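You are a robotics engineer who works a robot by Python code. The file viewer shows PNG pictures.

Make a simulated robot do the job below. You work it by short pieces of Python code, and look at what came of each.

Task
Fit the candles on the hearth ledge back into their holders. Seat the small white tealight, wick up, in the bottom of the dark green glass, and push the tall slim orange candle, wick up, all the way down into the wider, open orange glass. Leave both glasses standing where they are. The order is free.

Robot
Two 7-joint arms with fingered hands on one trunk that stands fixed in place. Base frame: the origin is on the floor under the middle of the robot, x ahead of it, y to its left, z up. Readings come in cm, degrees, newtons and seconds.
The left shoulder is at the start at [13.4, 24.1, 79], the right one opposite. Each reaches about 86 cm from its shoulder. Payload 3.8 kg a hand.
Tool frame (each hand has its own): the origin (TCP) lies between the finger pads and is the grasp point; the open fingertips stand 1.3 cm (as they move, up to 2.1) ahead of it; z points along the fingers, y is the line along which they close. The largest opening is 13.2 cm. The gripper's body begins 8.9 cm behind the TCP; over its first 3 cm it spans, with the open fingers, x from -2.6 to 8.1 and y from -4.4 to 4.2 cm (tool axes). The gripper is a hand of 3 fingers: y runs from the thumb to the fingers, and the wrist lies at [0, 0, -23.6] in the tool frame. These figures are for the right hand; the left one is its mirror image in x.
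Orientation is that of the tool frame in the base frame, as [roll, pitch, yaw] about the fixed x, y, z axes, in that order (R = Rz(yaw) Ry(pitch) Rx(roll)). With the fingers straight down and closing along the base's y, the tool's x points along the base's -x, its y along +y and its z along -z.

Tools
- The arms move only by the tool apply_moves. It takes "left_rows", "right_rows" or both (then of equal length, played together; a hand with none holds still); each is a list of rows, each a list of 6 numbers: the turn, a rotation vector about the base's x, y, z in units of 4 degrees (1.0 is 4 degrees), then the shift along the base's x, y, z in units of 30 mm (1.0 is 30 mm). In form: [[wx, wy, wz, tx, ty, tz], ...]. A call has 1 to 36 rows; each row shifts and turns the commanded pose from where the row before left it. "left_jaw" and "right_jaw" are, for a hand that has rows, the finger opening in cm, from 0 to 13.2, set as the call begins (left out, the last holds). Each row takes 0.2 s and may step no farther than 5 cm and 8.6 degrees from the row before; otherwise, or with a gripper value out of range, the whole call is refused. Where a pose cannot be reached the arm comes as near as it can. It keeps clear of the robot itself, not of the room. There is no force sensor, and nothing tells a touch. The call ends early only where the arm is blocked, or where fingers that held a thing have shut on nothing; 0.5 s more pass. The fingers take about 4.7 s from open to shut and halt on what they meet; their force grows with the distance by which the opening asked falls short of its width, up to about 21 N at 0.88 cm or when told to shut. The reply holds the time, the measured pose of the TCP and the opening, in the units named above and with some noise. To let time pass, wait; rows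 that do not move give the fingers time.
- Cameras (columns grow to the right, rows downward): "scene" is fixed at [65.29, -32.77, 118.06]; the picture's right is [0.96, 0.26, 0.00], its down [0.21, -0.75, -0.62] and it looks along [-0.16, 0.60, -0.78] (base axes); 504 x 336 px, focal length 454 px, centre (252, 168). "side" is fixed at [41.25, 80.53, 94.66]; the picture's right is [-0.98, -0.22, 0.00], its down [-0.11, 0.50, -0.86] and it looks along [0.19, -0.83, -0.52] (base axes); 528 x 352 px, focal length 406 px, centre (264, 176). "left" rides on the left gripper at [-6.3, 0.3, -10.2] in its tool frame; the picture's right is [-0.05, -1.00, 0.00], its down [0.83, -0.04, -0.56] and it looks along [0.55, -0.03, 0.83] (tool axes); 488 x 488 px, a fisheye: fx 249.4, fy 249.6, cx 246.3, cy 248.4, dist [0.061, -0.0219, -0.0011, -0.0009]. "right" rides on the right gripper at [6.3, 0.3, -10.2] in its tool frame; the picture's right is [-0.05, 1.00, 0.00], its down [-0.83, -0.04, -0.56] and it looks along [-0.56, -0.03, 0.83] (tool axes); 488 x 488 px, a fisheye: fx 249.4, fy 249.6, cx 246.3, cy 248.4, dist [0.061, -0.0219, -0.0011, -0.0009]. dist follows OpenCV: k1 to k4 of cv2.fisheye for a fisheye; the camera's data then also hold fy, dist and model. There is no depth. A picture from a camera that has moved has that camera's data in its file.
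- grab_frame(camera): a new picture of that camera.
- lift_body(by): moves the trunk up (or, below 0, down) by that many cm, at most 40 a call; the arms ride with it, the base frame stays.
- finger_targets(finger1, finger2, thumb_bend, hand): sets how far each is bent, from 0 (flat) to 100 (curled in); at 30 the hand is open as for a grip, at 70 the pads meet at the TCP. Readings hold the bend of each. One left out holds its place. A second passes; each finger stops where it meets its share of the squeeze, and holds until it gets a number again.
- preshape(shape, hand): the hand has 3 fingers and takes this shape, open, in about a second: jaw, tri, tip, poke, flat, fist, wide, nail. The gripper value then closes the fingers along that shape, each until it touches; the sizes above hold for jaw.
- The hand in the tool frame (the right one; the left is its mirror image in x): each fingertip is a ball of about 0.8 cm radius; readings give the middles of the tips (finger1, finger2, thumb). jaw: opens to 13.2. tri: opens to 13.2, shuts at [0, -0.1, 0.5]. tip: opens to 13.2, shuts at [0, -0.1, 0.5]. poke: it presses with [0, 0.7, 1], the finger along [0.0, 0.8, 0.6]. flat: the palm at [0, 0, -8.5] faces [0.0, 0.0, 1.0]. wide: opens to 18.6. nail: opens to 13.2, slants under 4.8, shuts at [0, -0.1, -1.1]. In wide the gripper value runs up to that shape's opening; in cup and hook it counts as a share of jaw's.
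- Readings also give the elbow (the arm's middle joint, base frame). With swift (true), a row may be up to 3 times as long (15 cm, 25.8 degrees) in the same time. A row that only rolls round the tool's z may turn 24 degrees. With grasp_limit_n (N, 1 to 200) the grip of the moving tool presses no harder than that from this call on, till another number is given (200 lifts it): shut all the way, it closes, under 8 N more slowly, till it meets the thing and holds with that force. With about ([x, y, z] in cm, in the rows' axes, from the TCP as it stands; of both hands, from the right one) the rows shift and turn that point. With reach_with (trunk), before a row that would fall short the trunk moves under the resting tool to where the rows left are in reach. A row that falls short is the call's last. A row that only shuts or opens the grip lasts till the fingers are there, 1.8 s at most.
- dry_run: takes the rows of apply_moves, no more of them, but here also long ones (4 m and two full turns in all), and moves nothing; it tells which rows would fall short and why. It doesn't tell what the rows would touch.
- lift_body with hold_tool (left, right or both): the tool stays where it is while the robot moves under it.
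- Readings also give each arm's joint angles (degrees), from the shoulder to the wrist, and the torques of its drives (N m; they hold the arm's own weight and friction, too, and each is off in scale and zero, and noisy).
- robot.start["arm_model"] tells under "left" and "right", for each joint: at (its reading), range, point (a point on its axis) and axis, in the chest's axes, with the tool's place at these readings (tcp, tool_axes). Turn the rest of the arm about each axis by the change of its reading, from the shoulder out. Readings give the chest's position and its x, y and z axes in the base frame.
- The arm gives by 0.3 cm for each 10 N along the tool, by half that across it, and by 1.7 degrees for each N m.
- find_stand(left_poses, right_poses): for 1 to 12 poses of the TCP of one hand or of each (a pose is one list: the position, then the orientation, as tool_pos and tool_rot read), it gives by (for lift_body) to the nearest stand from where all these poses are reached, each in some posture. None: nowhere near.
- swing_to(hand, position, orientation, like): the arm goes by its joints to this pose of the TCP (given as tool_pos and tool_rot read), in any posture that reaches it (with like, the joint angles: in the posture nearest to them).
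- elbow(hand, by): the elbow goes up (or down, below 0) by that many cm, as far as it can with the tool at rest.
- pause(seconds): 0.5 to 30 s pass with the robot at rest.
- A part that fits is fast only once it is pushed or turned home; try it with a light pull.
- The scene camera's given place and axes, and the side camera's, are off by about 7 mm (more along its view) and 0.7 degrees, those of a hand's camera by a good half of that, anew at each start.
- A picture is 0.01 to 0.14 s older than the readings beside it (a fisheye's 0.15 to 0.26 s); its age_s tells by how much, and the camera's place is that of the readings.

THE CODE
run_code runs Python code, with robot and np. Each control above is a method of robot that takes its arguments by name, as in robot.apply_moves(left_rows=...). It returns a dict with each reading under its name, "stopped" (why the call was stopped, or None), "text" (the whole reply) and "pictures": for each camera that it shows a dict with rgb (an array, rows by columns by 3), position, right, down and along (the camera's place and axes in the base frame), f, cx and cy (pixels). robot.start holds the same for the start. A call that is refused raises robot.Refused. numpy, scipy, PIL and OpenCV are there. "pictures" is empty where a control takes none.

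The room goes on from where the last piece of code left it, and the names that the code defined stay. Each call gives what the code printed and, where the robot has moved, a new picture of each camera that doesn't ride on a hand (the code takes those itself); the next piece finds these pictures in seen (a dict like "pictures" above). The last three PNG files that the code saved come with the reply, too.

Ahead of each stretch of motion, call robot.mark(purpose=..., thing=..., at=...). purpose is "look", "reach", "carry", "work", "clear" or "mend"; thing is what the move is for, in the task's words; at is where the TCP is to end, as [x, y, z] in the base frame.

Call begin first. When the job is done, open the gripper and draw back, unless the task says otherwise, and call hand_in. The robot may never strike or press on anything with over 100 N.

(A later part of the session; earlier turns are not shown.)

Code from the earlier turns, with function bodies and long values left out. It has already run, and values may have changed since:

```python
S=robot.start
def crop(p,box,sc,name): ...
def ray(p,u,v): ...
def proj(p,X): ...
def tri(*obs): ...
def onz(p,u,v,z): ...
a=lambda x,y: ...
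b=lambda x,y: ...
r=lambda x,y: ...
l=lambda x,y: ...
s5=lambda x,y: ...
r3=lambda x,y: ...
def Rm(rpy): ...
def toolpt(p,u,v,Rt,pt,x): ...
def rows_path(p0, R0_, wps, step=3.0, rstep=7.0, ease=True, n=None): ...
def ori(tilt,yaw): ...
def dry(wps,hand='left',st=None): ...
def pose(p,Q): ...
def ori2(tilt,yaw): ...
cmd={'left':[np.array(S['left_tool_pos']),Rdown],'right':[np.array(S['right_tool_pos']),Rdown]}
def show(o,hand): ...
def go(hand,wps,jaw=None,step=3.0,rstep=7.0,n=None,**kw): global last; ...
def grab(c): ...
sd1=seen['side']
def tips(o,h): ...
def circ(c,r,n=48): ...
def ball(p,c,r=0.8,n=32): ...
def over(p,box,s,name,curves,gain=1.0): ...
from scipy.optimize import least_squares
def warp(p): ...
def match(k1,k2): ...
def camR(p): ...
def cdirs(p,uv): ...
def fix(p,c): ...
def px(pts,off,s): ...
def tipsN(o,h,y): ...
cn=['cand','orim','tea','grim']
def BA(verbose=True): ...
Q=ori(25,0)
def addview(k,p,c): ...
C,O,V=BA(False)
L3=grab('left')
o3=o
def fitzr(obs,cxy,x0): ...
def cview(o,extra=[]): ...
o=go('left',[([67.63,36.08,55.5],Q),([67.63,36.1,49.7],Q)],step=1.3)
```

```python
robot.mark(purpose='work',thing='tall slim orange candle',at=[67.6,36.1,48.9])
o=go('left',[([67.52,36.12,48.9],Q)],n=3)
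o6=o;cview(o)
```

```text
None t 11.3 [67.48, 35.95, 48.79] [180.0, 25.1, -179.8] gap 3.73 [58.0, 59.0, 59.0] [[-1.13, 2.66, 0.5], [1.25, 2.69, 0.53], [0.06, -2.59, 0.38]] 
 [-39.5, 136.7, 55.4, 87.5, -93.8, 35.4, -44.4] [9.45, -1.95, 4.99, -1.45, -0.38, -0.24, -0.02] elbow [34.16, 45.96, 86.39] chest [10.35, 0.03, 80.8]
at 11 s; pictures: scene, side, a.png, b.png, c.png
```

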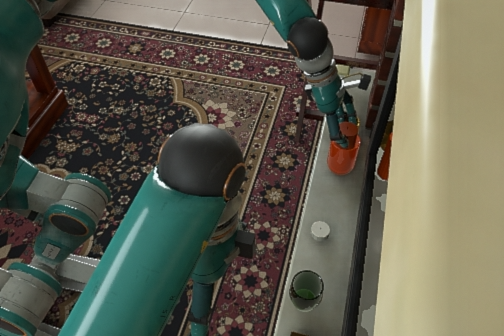

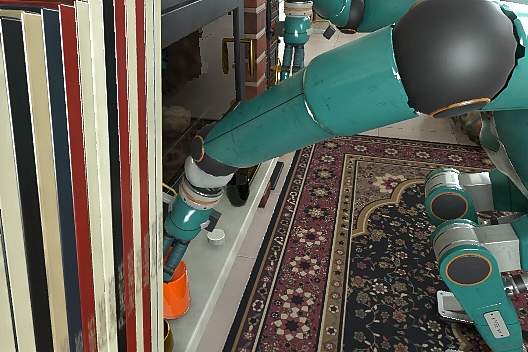

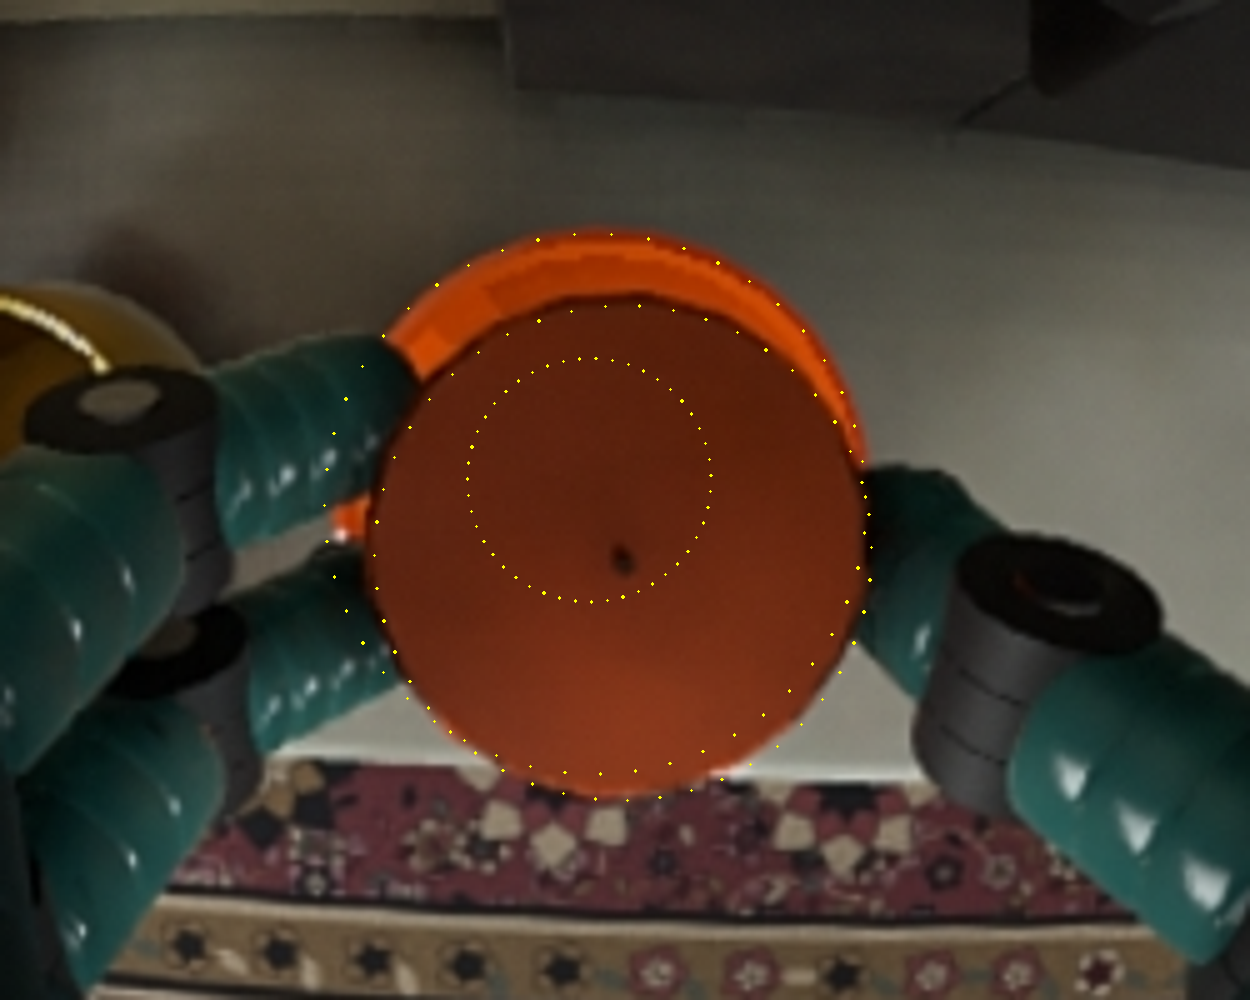

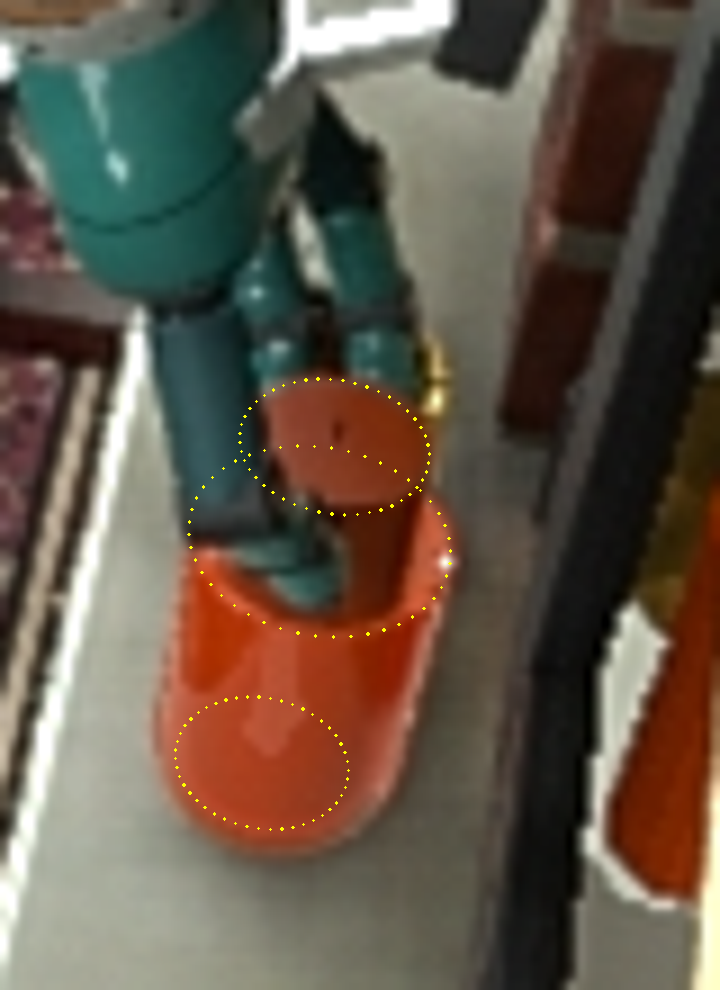

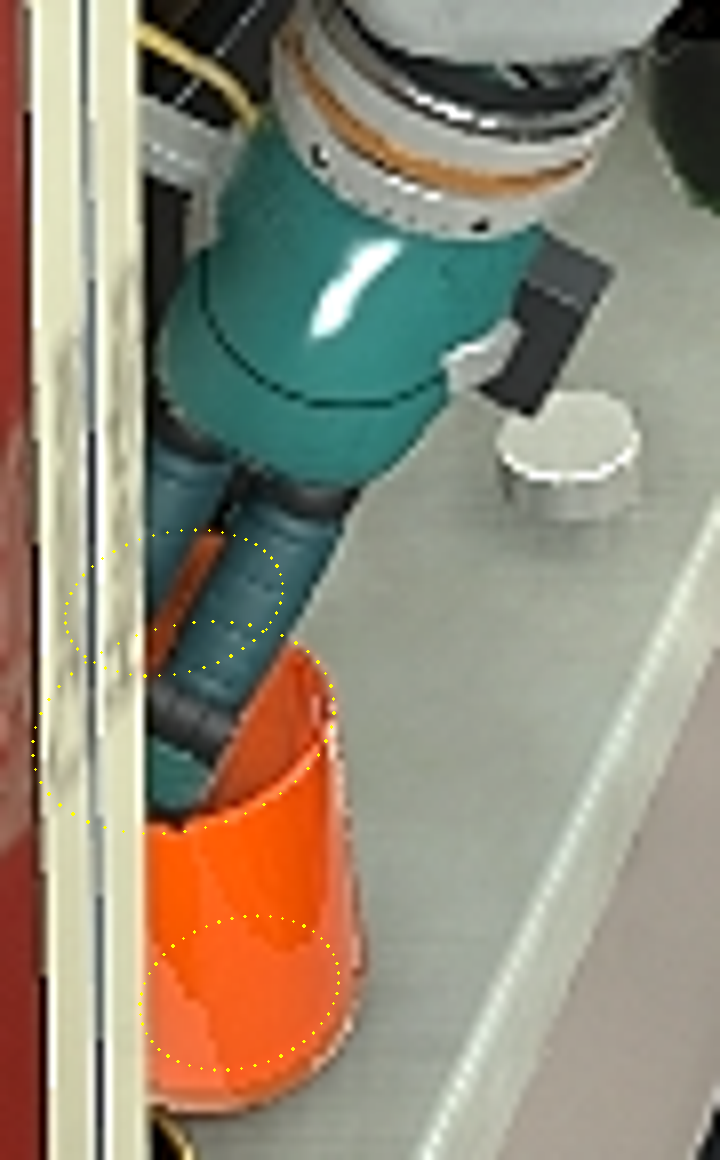

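```python
o=go('left',[([67.55,36.14,48.58],Q)],n=2)
o7=o;cview(o)
print(np.mean([grab('left')['position'] for _ in range(3)],0),L3['position'])
```

```text
None t 11.9 [67.65, 36.13, 48.86] [179.9, 25.4, -179.8] gap 3.73 [58.0, 59.0, 59.0] [[-1.13, 2.66, 0.5], [1.25, 2.69, 0.53], [0.06, -2.59, 0.38]] 
 [-39.7, 136.8, 55.3, 87.1, -93.7, 35.1, -44.5] [7.38, -1.52, 3.45, -1.0, -0.06, 0.19, 0.05] elbow [34.48, 46.17, 86.24] chest [10.31, 0.01, 80.81]
[68.98 36.5  60.79] [65.95 25.35 60.47]
at 12 s; pictures: scene, side, a.png, b.png, c.png
```

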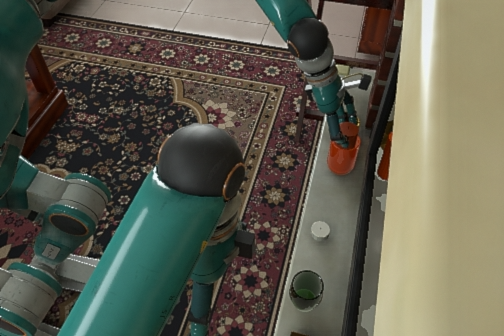

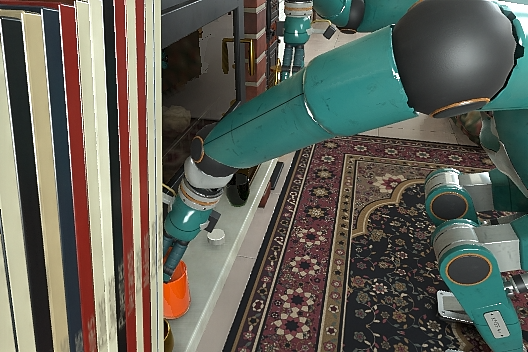

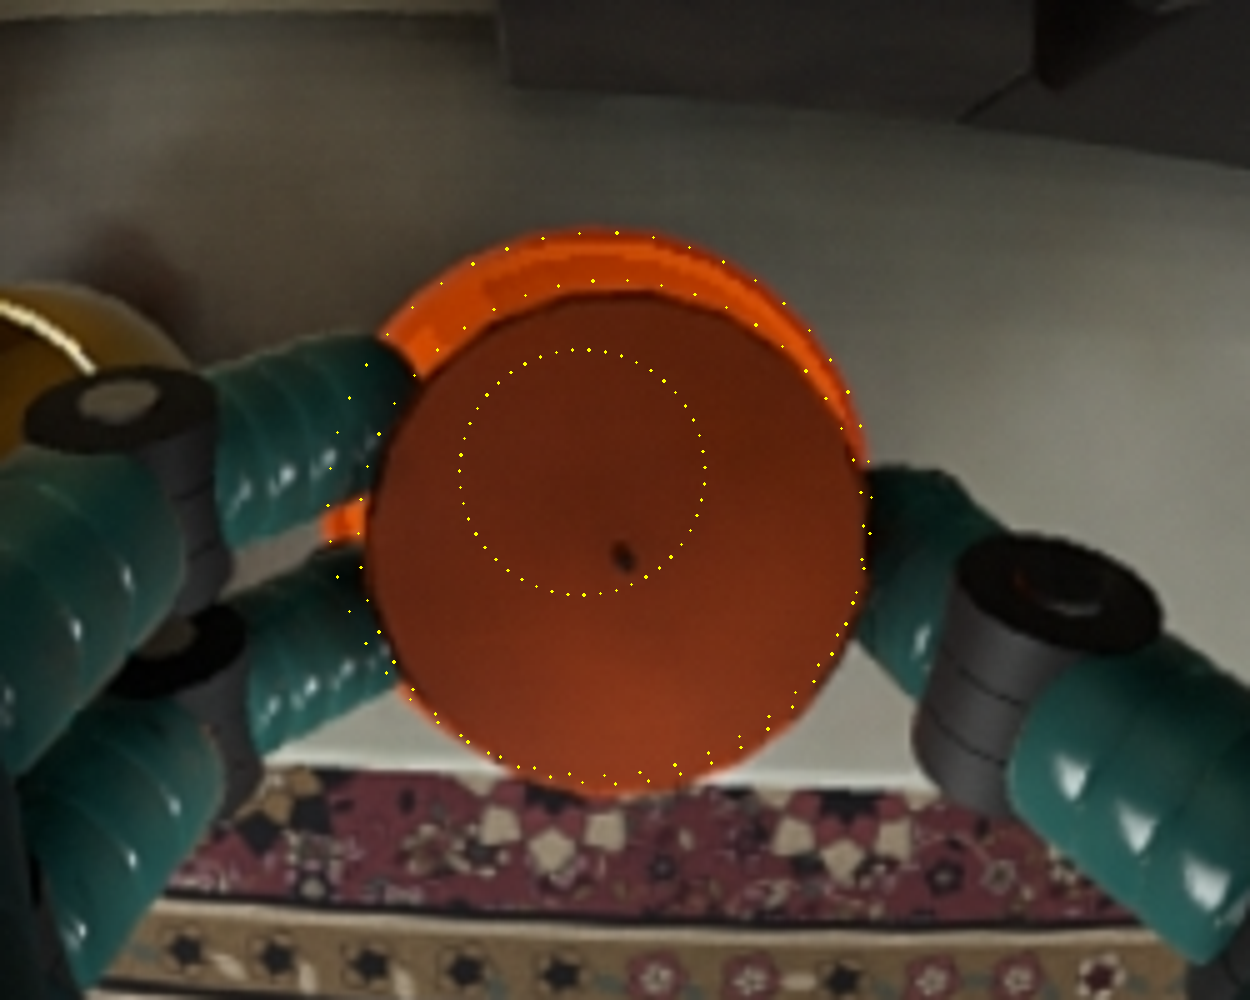

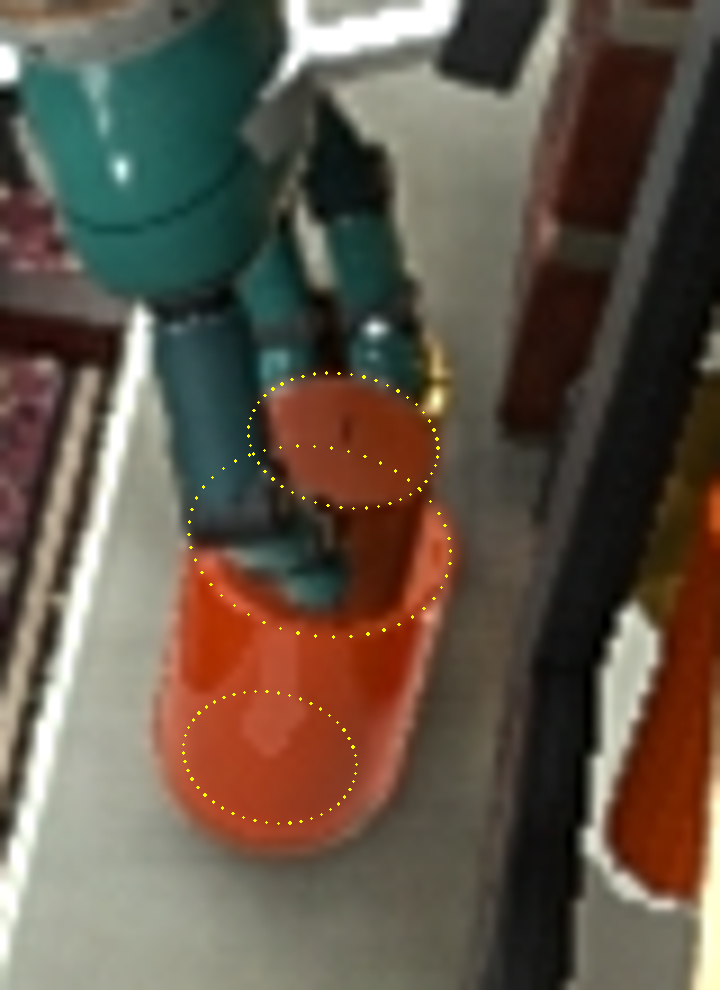

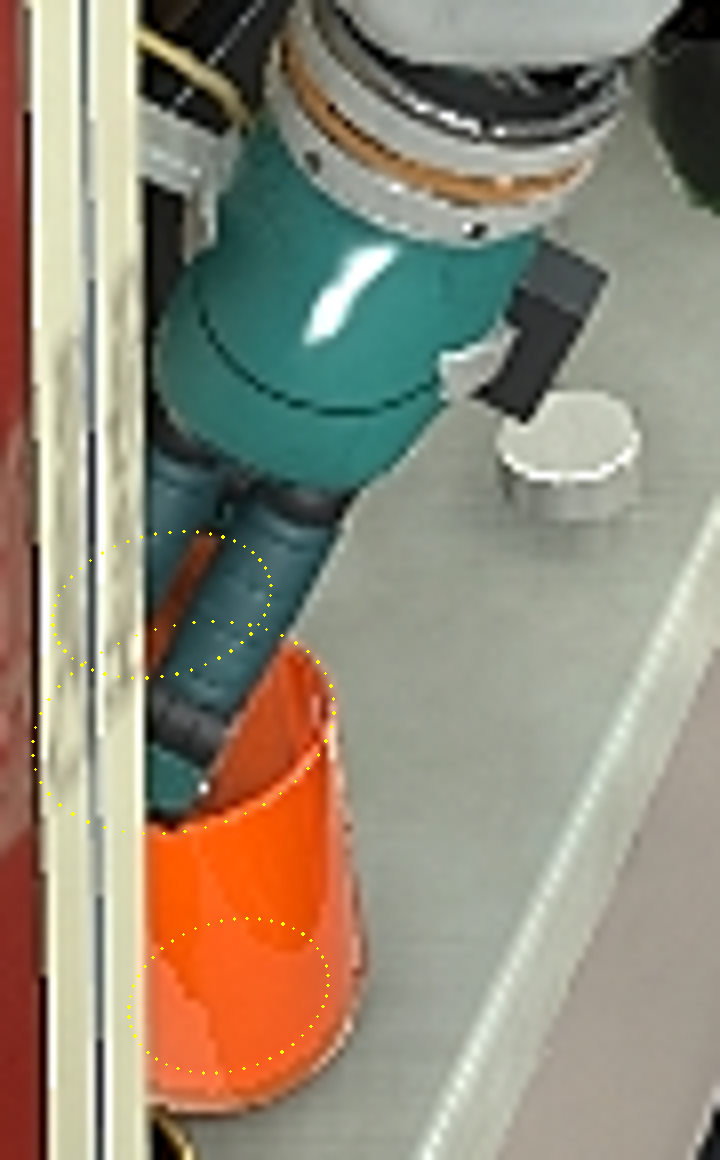

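```python
robot.mark(purpose='clear',thing='tall slim orange candle',at=[49,35,62])
rows=[[0,0,0,0,0,0.25/3],[0,0,0,0,0,0.05/3],[0,0,0,0,0,0.1/3]]
r2,pp,rr=rows_path(cmd['left'][0]+[0,0,.4],Q,[([66.3,36.14,54],Q),([60,35.8,58.5],Q),([49,35,62],Q)],step=3.0)
rows+=r2
d=robot.dry_run(left_rows=rows)['text'];print(d)
if 'every row' in d:
    o=robot.apply_moves(left_rows=rows,left_jaw=7.5);last=o;cmd['left']=[np.array([49,35,62.]),Q];show(o,'left')
    cs=[circ([67.9,36.25,49.85],2.17),circ(O['orim'][:3],3.08),circ(O['tea'][:3],1.87),circ(list(O['tea'][:2])+[38.03],1.87),circ(O['grim'][:3],2.76)]
    over(fix(grab('scene'),C['scene']),(280,110,380,320),6,'b.png',cs,1.4)
    over(fix(grab('side'),C['side']),(150,165,265,325),8,'c.png',cs,1.1)
```

```text
every row is in reach
left fingertips at the last pose, as now bent (base frame): [[50.3, 37.8, 62.1], [48.1, 37.8, 61.0], [49.1, 32.5, 61.6]]
None t 14.9 [48.87, 35.08, 62.11] [179.8, 25.4, -179.8] gap 7.43 [48.0, 47.0, 48.0] [[-1.26, 4.51, 0.56], [1.21, 4.54, 0.46], [0.0, -4.67, 0.36]] 
 [-19.2, 99.8, 65.7, 134.4, -102.2, 69.8, -35.7] [3.29, 3.83, 5.47, -0.79, -0.49, -0.21, -0.04] elbow [17.5, 55.74, 85.18] chest [10.23, -0.03, 80.97]
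at 15 s; pictures: scene, side, b.png, c.png
```

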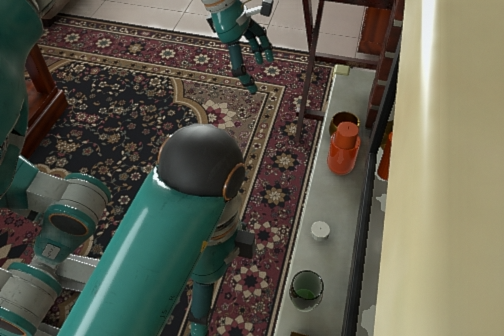

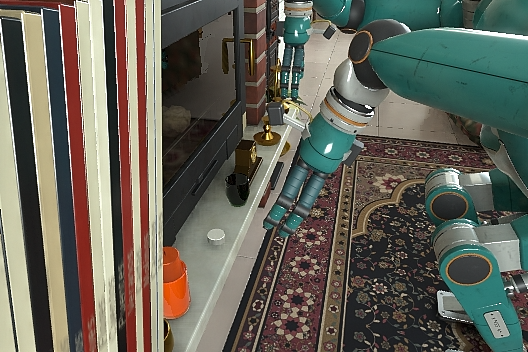

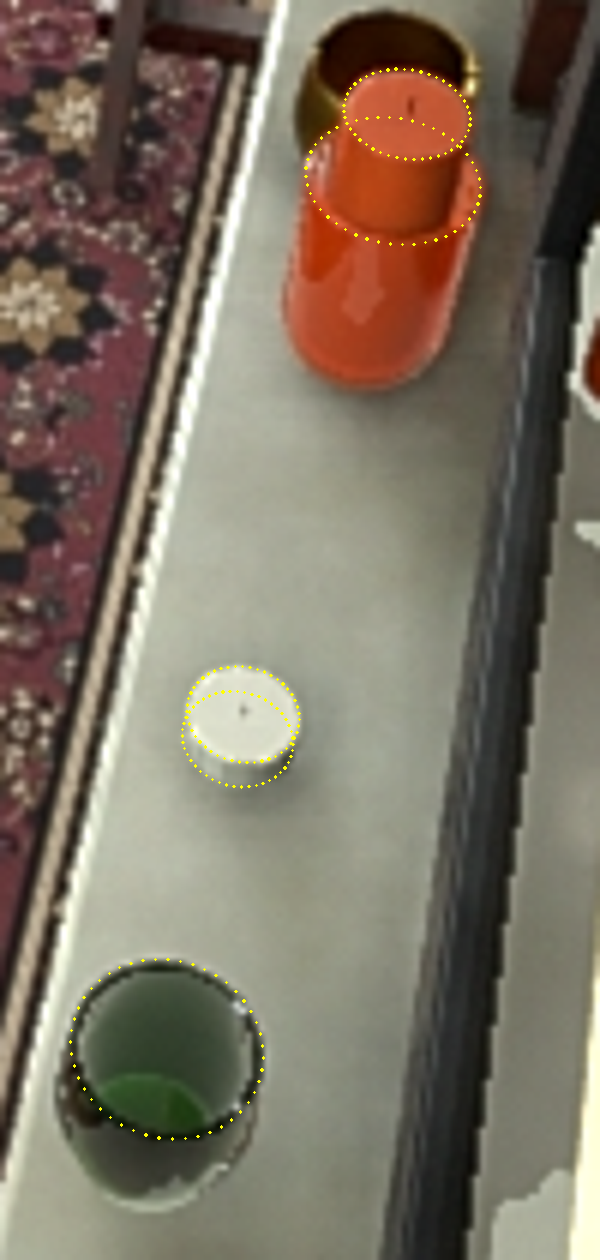

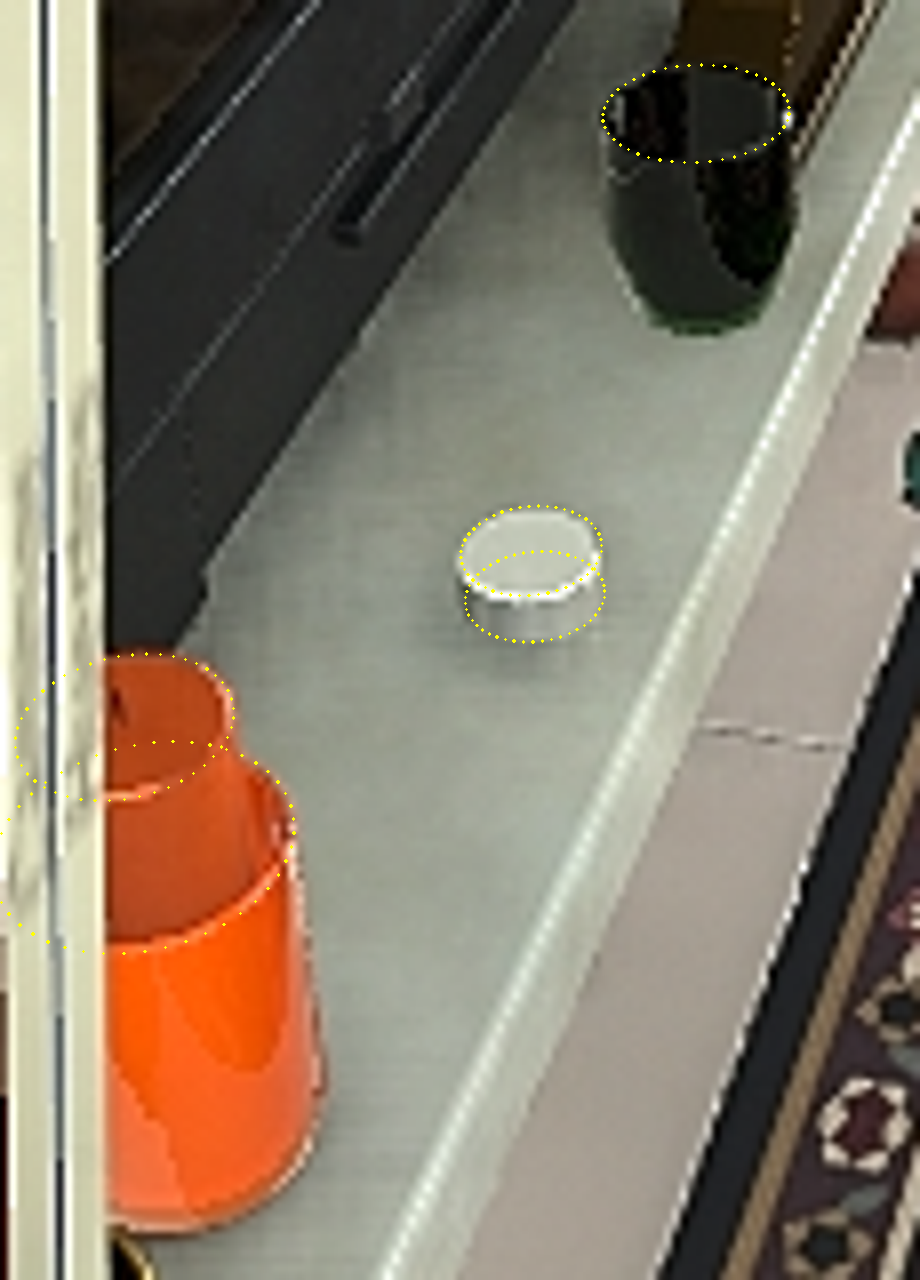

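```python
for t in (0,3,6,9,12,14):
    print('tilt',t);dry([([66.35,17.3,39.7],ori2(t,35))],'right',last)
    print(robot.find_stand(right_poses=[pose([66.35,17.3,39.7],ori2(t,35))])['text'])
for yaw in (180,135,-135,90,-90):
    print('left',yaw);dry([([56,28,56],ori(12,yaw/2)),([66.35,17.3,39.7],ori(0,yaw))],'left',last)
    print(robot.find_stand(left_poses=[pose([66.35,17.3,39.7],ori(0,yaw))])['text'])
p=fix(L3,C['left']);Rt=Rm(o3['left_tool_rot']);pt=np.array(o3['left_tool_pos'])
for q,x in (((565,655),-2.1),((268,880),-2.25),((1512,835),-.9)): print(toolpt(p,*px(q,(40,80),5),Rt,pt,x))
print('green floor',fitzr([(V['sc'],px([(232,440),(280,412),(340,403),(410,420),(465,462),(497,515)],(280,260),14))],O['grim'][:2],[39,2.]))
```

```text
tilt 0
right hand would fall short: row 1 (row 1: the arm is stretched; short by 6.9 cm and 6.0 degrees; no clear posture reaches the last pose from here; it does with the tool turned by [17.0, -25.0, 0.0] degrees about the base axes; with reach_with the robot looks for a place from which the rows are in reach)
right fingertips at the last pose, as now bent (base frame): [[61.1, 22.7, 39.2], [63.1, 24.1, 39.2], [70.6, 11.2, 39.3]]
by: None
tilt 3
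right hand would fall short: row 1 (row 1: the arm is stretched; short by 5.5 cm and 5.0 degrees; no clear posture reaches the last pose from here; it does with the tool turned by [17.0, -25.0, 0.0] degrees about the base axes; with reach_with the robot looks for a place from which the rows are in reach)
right fingertips at the last pose, as now bent (base frame): [[61.1, 22.7, 39.2], [63.1, 24.1, 39.3], [70.7, 11.2, 39.3]]
by: None
tilt 6
right hand would fall short: row 1 (row 1: the arm is stretched; short by 3.9 cm and 4.0 degrees; the last pose is in reach with the trunk moved by -10.0 cm; with reach_with the robot looks for a place from which the rows are in reach)
right fingertips at the last pose, as now bent (base frame): [[61.2, 22.7, 39.1], [63.1, 24.1, 39.4], [70.7, 11.2, 39.4]]
by: None
tilt 9
right hand would fall short: row 1 (row 1: the arm is stretched; short by 2.4 cm and 2.0 degrees; the last pose is in reach with the trunk moved by -5.0 cm; with reach_with the robot looks for a place from which the rows are in reach)
right fingertips at the last pose, as now bent (base frame): [[61.2, 22.8, 39.1], [63.1, 24.1, 39.4], [70.7, 11.2, 39.4]]
by: None
tilt 12
right hand would fall short: row 1 (row 1: the arm is stretched; short by 0.9 cm and 1.0 degrees; the last pose is in reach with the trunk moved by -5.0 cm; with reach_with the robot looks for a place from which the rows are in reach)
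right fingertips at the last pose, as now bent (base frame): [[61.2, 22.8, 39.0], [63.1, 24.1, 39.5], [70.7, 11.2, 39.4]]
by: -10.0
tilt 14
every row is in reach
right fingertips at the last pose, as now bent (base frame): [[61.2, 22.8, 39.0], [63.1, 24.1, 39.5], [70.7, 11.2, 39.4]]
by: -10.0
left 180
every row is in reach
left fingertips at the last pose, as now bent (base frame): [[65.2, 12.8, 39.1], [67.6, 12.8, 39.1], [66.5, 21.9, 39.2]]
by: -10.0
left 135
every row is in reach
left fingertips at the last pose, as now bent (base frame): [[62.4, 15.0, 39.1], [64.1, 13.3, 39.1], [69.7, 20.5, 39.2]]
by: -10.0
left -135
left hand would fall short: row 2 (row 2: joint 7 at its end (1 is at the shoulder); short by 1.8 cm and 5.0 degrees; another posture of the arm reaches the last pose; with reach_with the robot looks for a place from which the rows are in reach)
left fingertips at the last pose, as now bent (base frame): [[68.8, 13.2, 39.1], [70.5, 14.9, 39.1], [63.2, 20.5, 39.2]]
by: -10.0
left 90
every row is in reach
left fingertips at the last pose, as now bent (base frame): [[62.0, 18.5, 39.1], [61.9, 16.1, 39.1], [71.1, 17.3, 39.2]]
by: -10.0
left -90
every row is in reach
left fingertips at the last pose, as now bent (base frame): [[70.9, 16.1, 39.1], [71.0, 18.5, 39.1], [61.8, 17.3, 39.2]]
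by: -10.0
[-2.1   4.18 -1.44]
[-2.25  4.96 -4.73]
[-0.9  -3.55 -1.58]
green floor (array([38.15,  2.11]), array([-0.01, -0.01, -0.01,  0.01,  0.01,  0.01]))
at 15 s; pictures: scene, side
```

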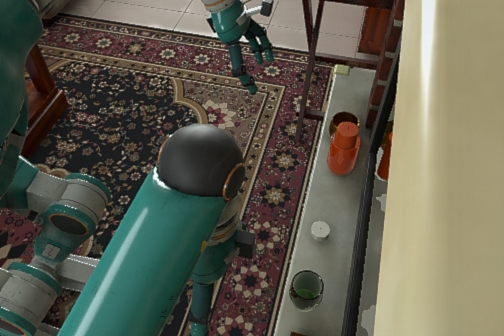

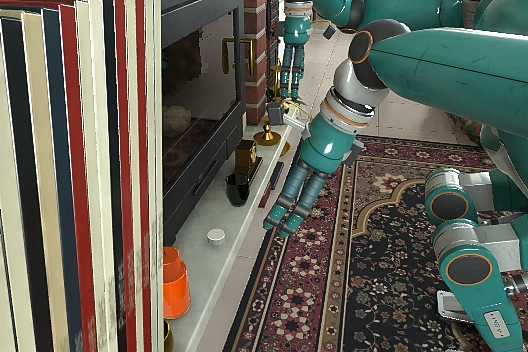

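```python
print('door',tri((V['L1'],672/3,140/3),(V['sc'],369.7,152.7)),tri((V['sd'],130+552/5,508/5),(V['R0'],458/3,955/3)))
print('lever',tri((V['L1'],1248/3,355/3),(V['R0'],1110/3,832/3)),'bar',tri((V['L1'],1152/3,340/3),(V['R0'],1120/3,808/3),(V['sd'],130+318/5,968/5)))
for yaw in (135,150,165,180):
  for t in (0,2):
    Q2=ori(t,yaw)
    print(yaw,t)
    dry([([55,27,56],ori(12,yaw*0.55)),([64,18.5,46],Q2),([66.4,17.35,39.7],Q2),([66.4,16,47],Q2),([66.05,2.6,48.5],Q2),([66.05,2.6,45.9],Q2),([64,4,52],Q2),([54,22,60],Q2)],'left',last)
```

```text
door (array([72.45, 26.99, 53.89]), [0.05, 0.05]) (array([ 72.44, -23.17,  53.83]), [0.06, 0.06])
lever (array([72.91,  7.85, 47.06]), [0.1, 0.1]) bar (array([74.01, 10.04, 43.98]), [0.14, 0.05, 0.1])
135 0
every row is in reach
left fingertips at the last pose, as now bent (base frame): [[50.1, 19.7, 59.4], [51.8, 18.0, 59.4], [57.4, 25.2, 59.5]]
135 2
every row is in reach
left fingertips at the last pose, as now bent (base frame): [[50.1, 19.7, 59.2], [51.8, 18.0, 59.3], [57.4, 25.2, 59.6]]
150 0
every row is in reach
left fingertips at the last pose, as now bent (base frame): [[50.8, 18.7, 59.4], [52.9, 17.5, 59.4], [56.4, 26.0, 59.5]]
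150 2
every row is in reach
left fingertips at the last pose, as now bent (base frame): [[50.8, 18.7, 59.3], [52.9, 17.5, 59.3], [56.4, 26.0, 59.6]]
165 0
every row is in reach
left fingertips at the last pose, as now bent (base frame): [[51.8, 17.9, 59.4], [54.1, 17.3, 59.4], [55.3, 26.4, 59.5]]
165 2
every row is in reach
left fingertips at the last pose, as now bent (base frame): [[51.8, 17.9, 59.3], [54.1, 17.3, 59.4], [55.3, 26.4, 59.6]]
180 0
every row is in reach
left fingertips at the last pose, as now bent (base frame): [[52.9, 17.5, 59.4], [55.3, 17.5, 59.4], [54.1, 26.6, 59.5]]
180 2
every row is in reach
left fingertips at the last pose, as now bent (base frame): [[52.9, 17.5, 59.3], [55.3, 17.5, 59.4], [54.1, 26.6, 59.5]]
at 15 s; pictures: scene, side
```

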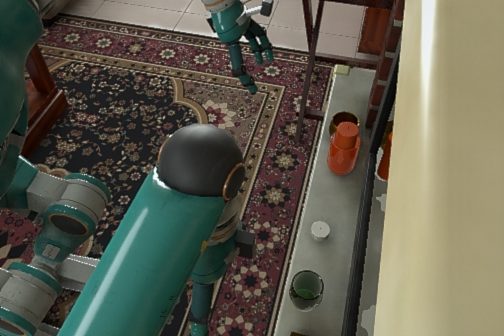

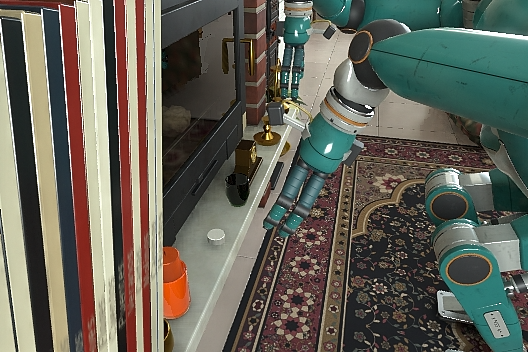

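```python
for y in (30.4,31.9,33.4):
    o_,d=ray(V['sd'],402.5,60);print('box',(o_+d*(y-o_[1])/d[1]-S['left_tool_pos']).round(1))
Q2=ori(0,150)
w=[([55,27,56],ori(12,85)),([62,19.8,49],ori(2,143)),([65.6,17.6,44],Q2)]
rows,pp,rr=rows_path(*cmd['left'],w,2.5,8.0)
tail=[[0,0,0]+list(np.array(v)/3) for v in ([.8,-.25,-4.3],[0,-1,7.5],[-.35,-13.7,1],[0,0,-2.4])]
d=robot.dry_run(left_rows=rows+[[float(x) for x in t] for t in tail])['text'];print(len(rows),d)
if 'every row' in d:
    robot.mark(purpose='reach',thing='small white tealight',at=[66.4,17.35,39.7])
    o=go('left',w,jaw=5.6,step=2.5,rstep=8.0)
    L8=grab('left');o8=o
    cs=[circ(O['tea'][:3],1.87),circ(list(O['tea'][:2])+[38.03],1.87),circ(O['grim'][:3],2.76),circ([67.9,36.25,49.85],2.17)]
    over(fix(L8,C['left']),(0,0,488,488),3,'a.png',cs)
    p=fix(grab('side'),C['side'])
    over(p,(160,60,280,260),6,'c.png',cs+[ball(p,t) for t in tips(o,'left')],1.1)
```

```text
box [-4.6 -1.5 13.1]
box [-4.5 -0.  13.5]
box [-4.3  1.5 13.9]
22 every row is in reach
left fingertips at the last pose, as now bent (base frame): [[62.7, -0.6, 45.3], [64.8, -1.8, 45.3], [68.3, 6.7, 45.4]]
None t 21.8 [65.53, 17.71, 43.88] [179.8, 0.0, -30.0] gap 5.54 [53.0, 53.0, 53.0] [[-1.28, 3.6, 0.51], [1.23, 3.64, 0.53], [-0.03, -3.75, 0.41]] 
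 [96.1, 46.7, -44.1, 75.3, -117.9, 95.1, 101.7] [13.46, 5.35, 5.26, 3.02, -0.21, -0.16, 0.01] elbow [41.59, 35.43, 66.53] chest [10.26, -0.03, 80.93]
at 22 s; pictures: scene, side, a.png, c.png
```

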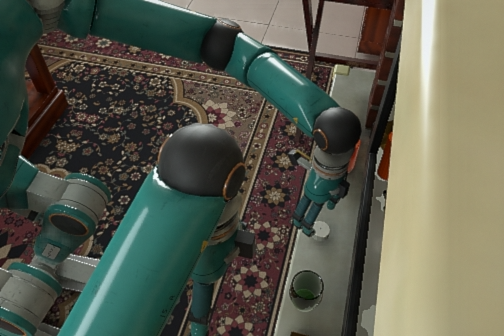

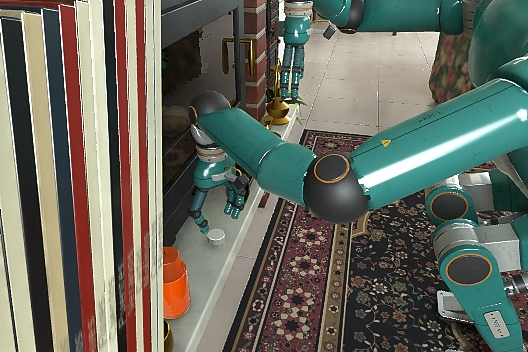

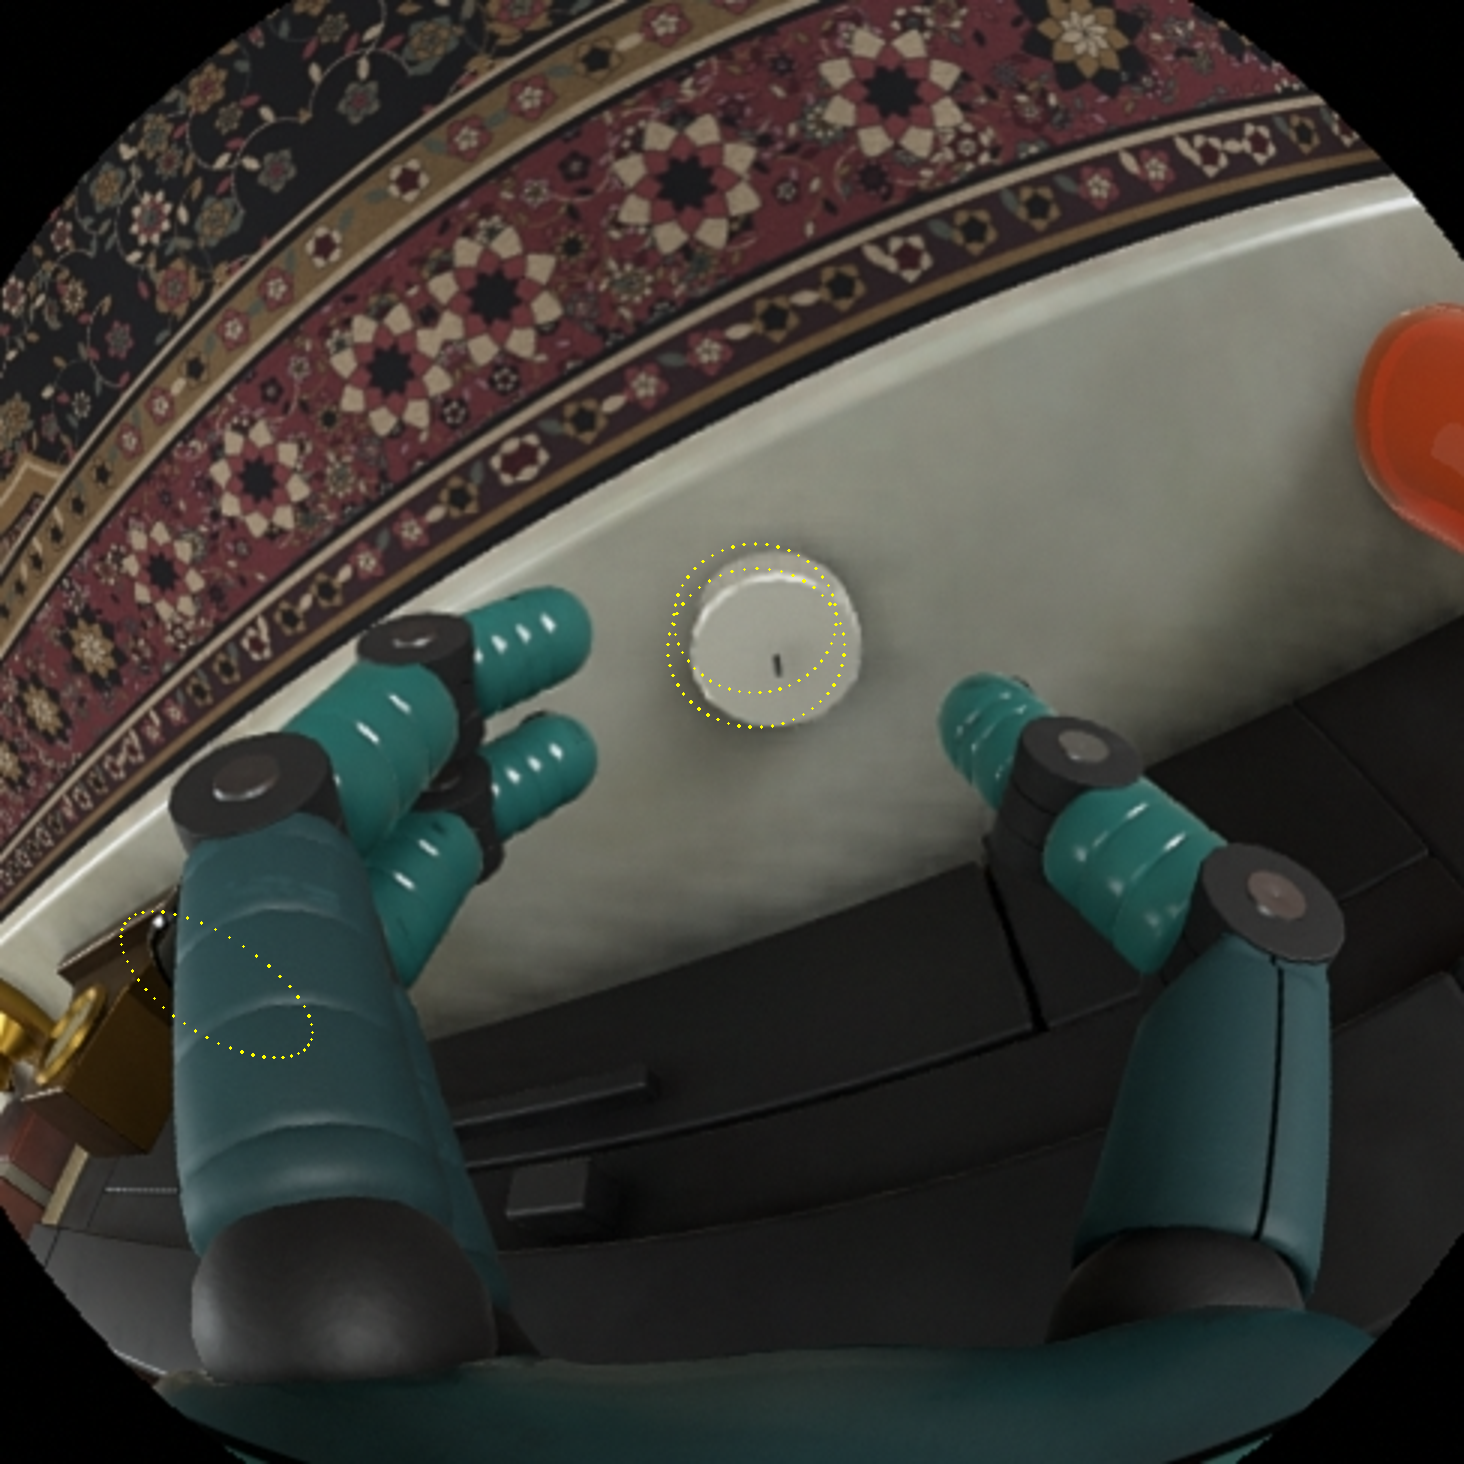

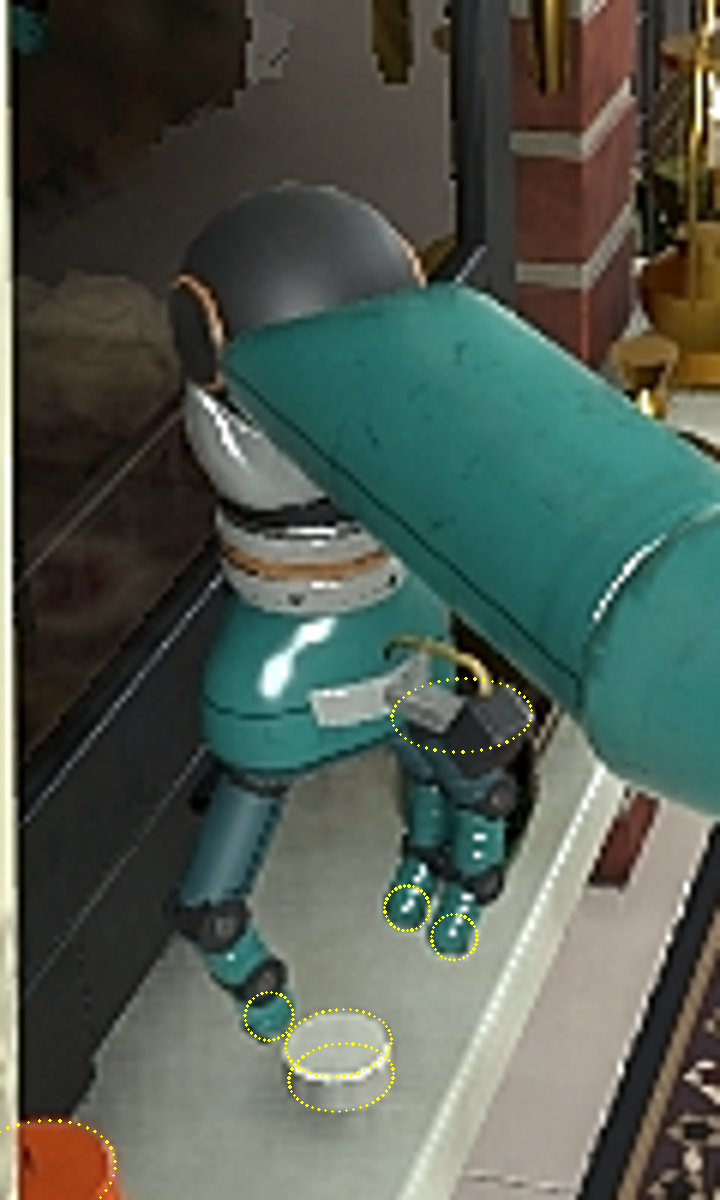

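```python
Ls=[grab('left') for _ in range(3)]
print([l_['position'] for l_ in Ls],L8['position'])
L8=Ls[-1];p=fix(L8,C['left'])
over(p,(150,165,360,285),8,'a.png',cs+[ball(p,t) for t in tips(o8,'left')])
sd8=grab('side');p=fix(sd8,C['side'])
over(p,(185,190,255,255),14,'c.png',cs+[ball(p,t) for t in tips(o8,'left')],1.1)
sc8=grab('scene');p=fix(sc8,C['scene'])
over(p,(285,185,355,250),14,'b.png',cs+[ball(p,t) for t in tips(o8,'left')],1.5)
```

```text
[array([60.04, 20.6 , 54.15]), array([60.04, 20.6 , 54.15]), array([60.04, 20.6 , 54.15])] [60.04 20.6  54.15]
at 22 s; pictures: a.png, c.png, b.png
```

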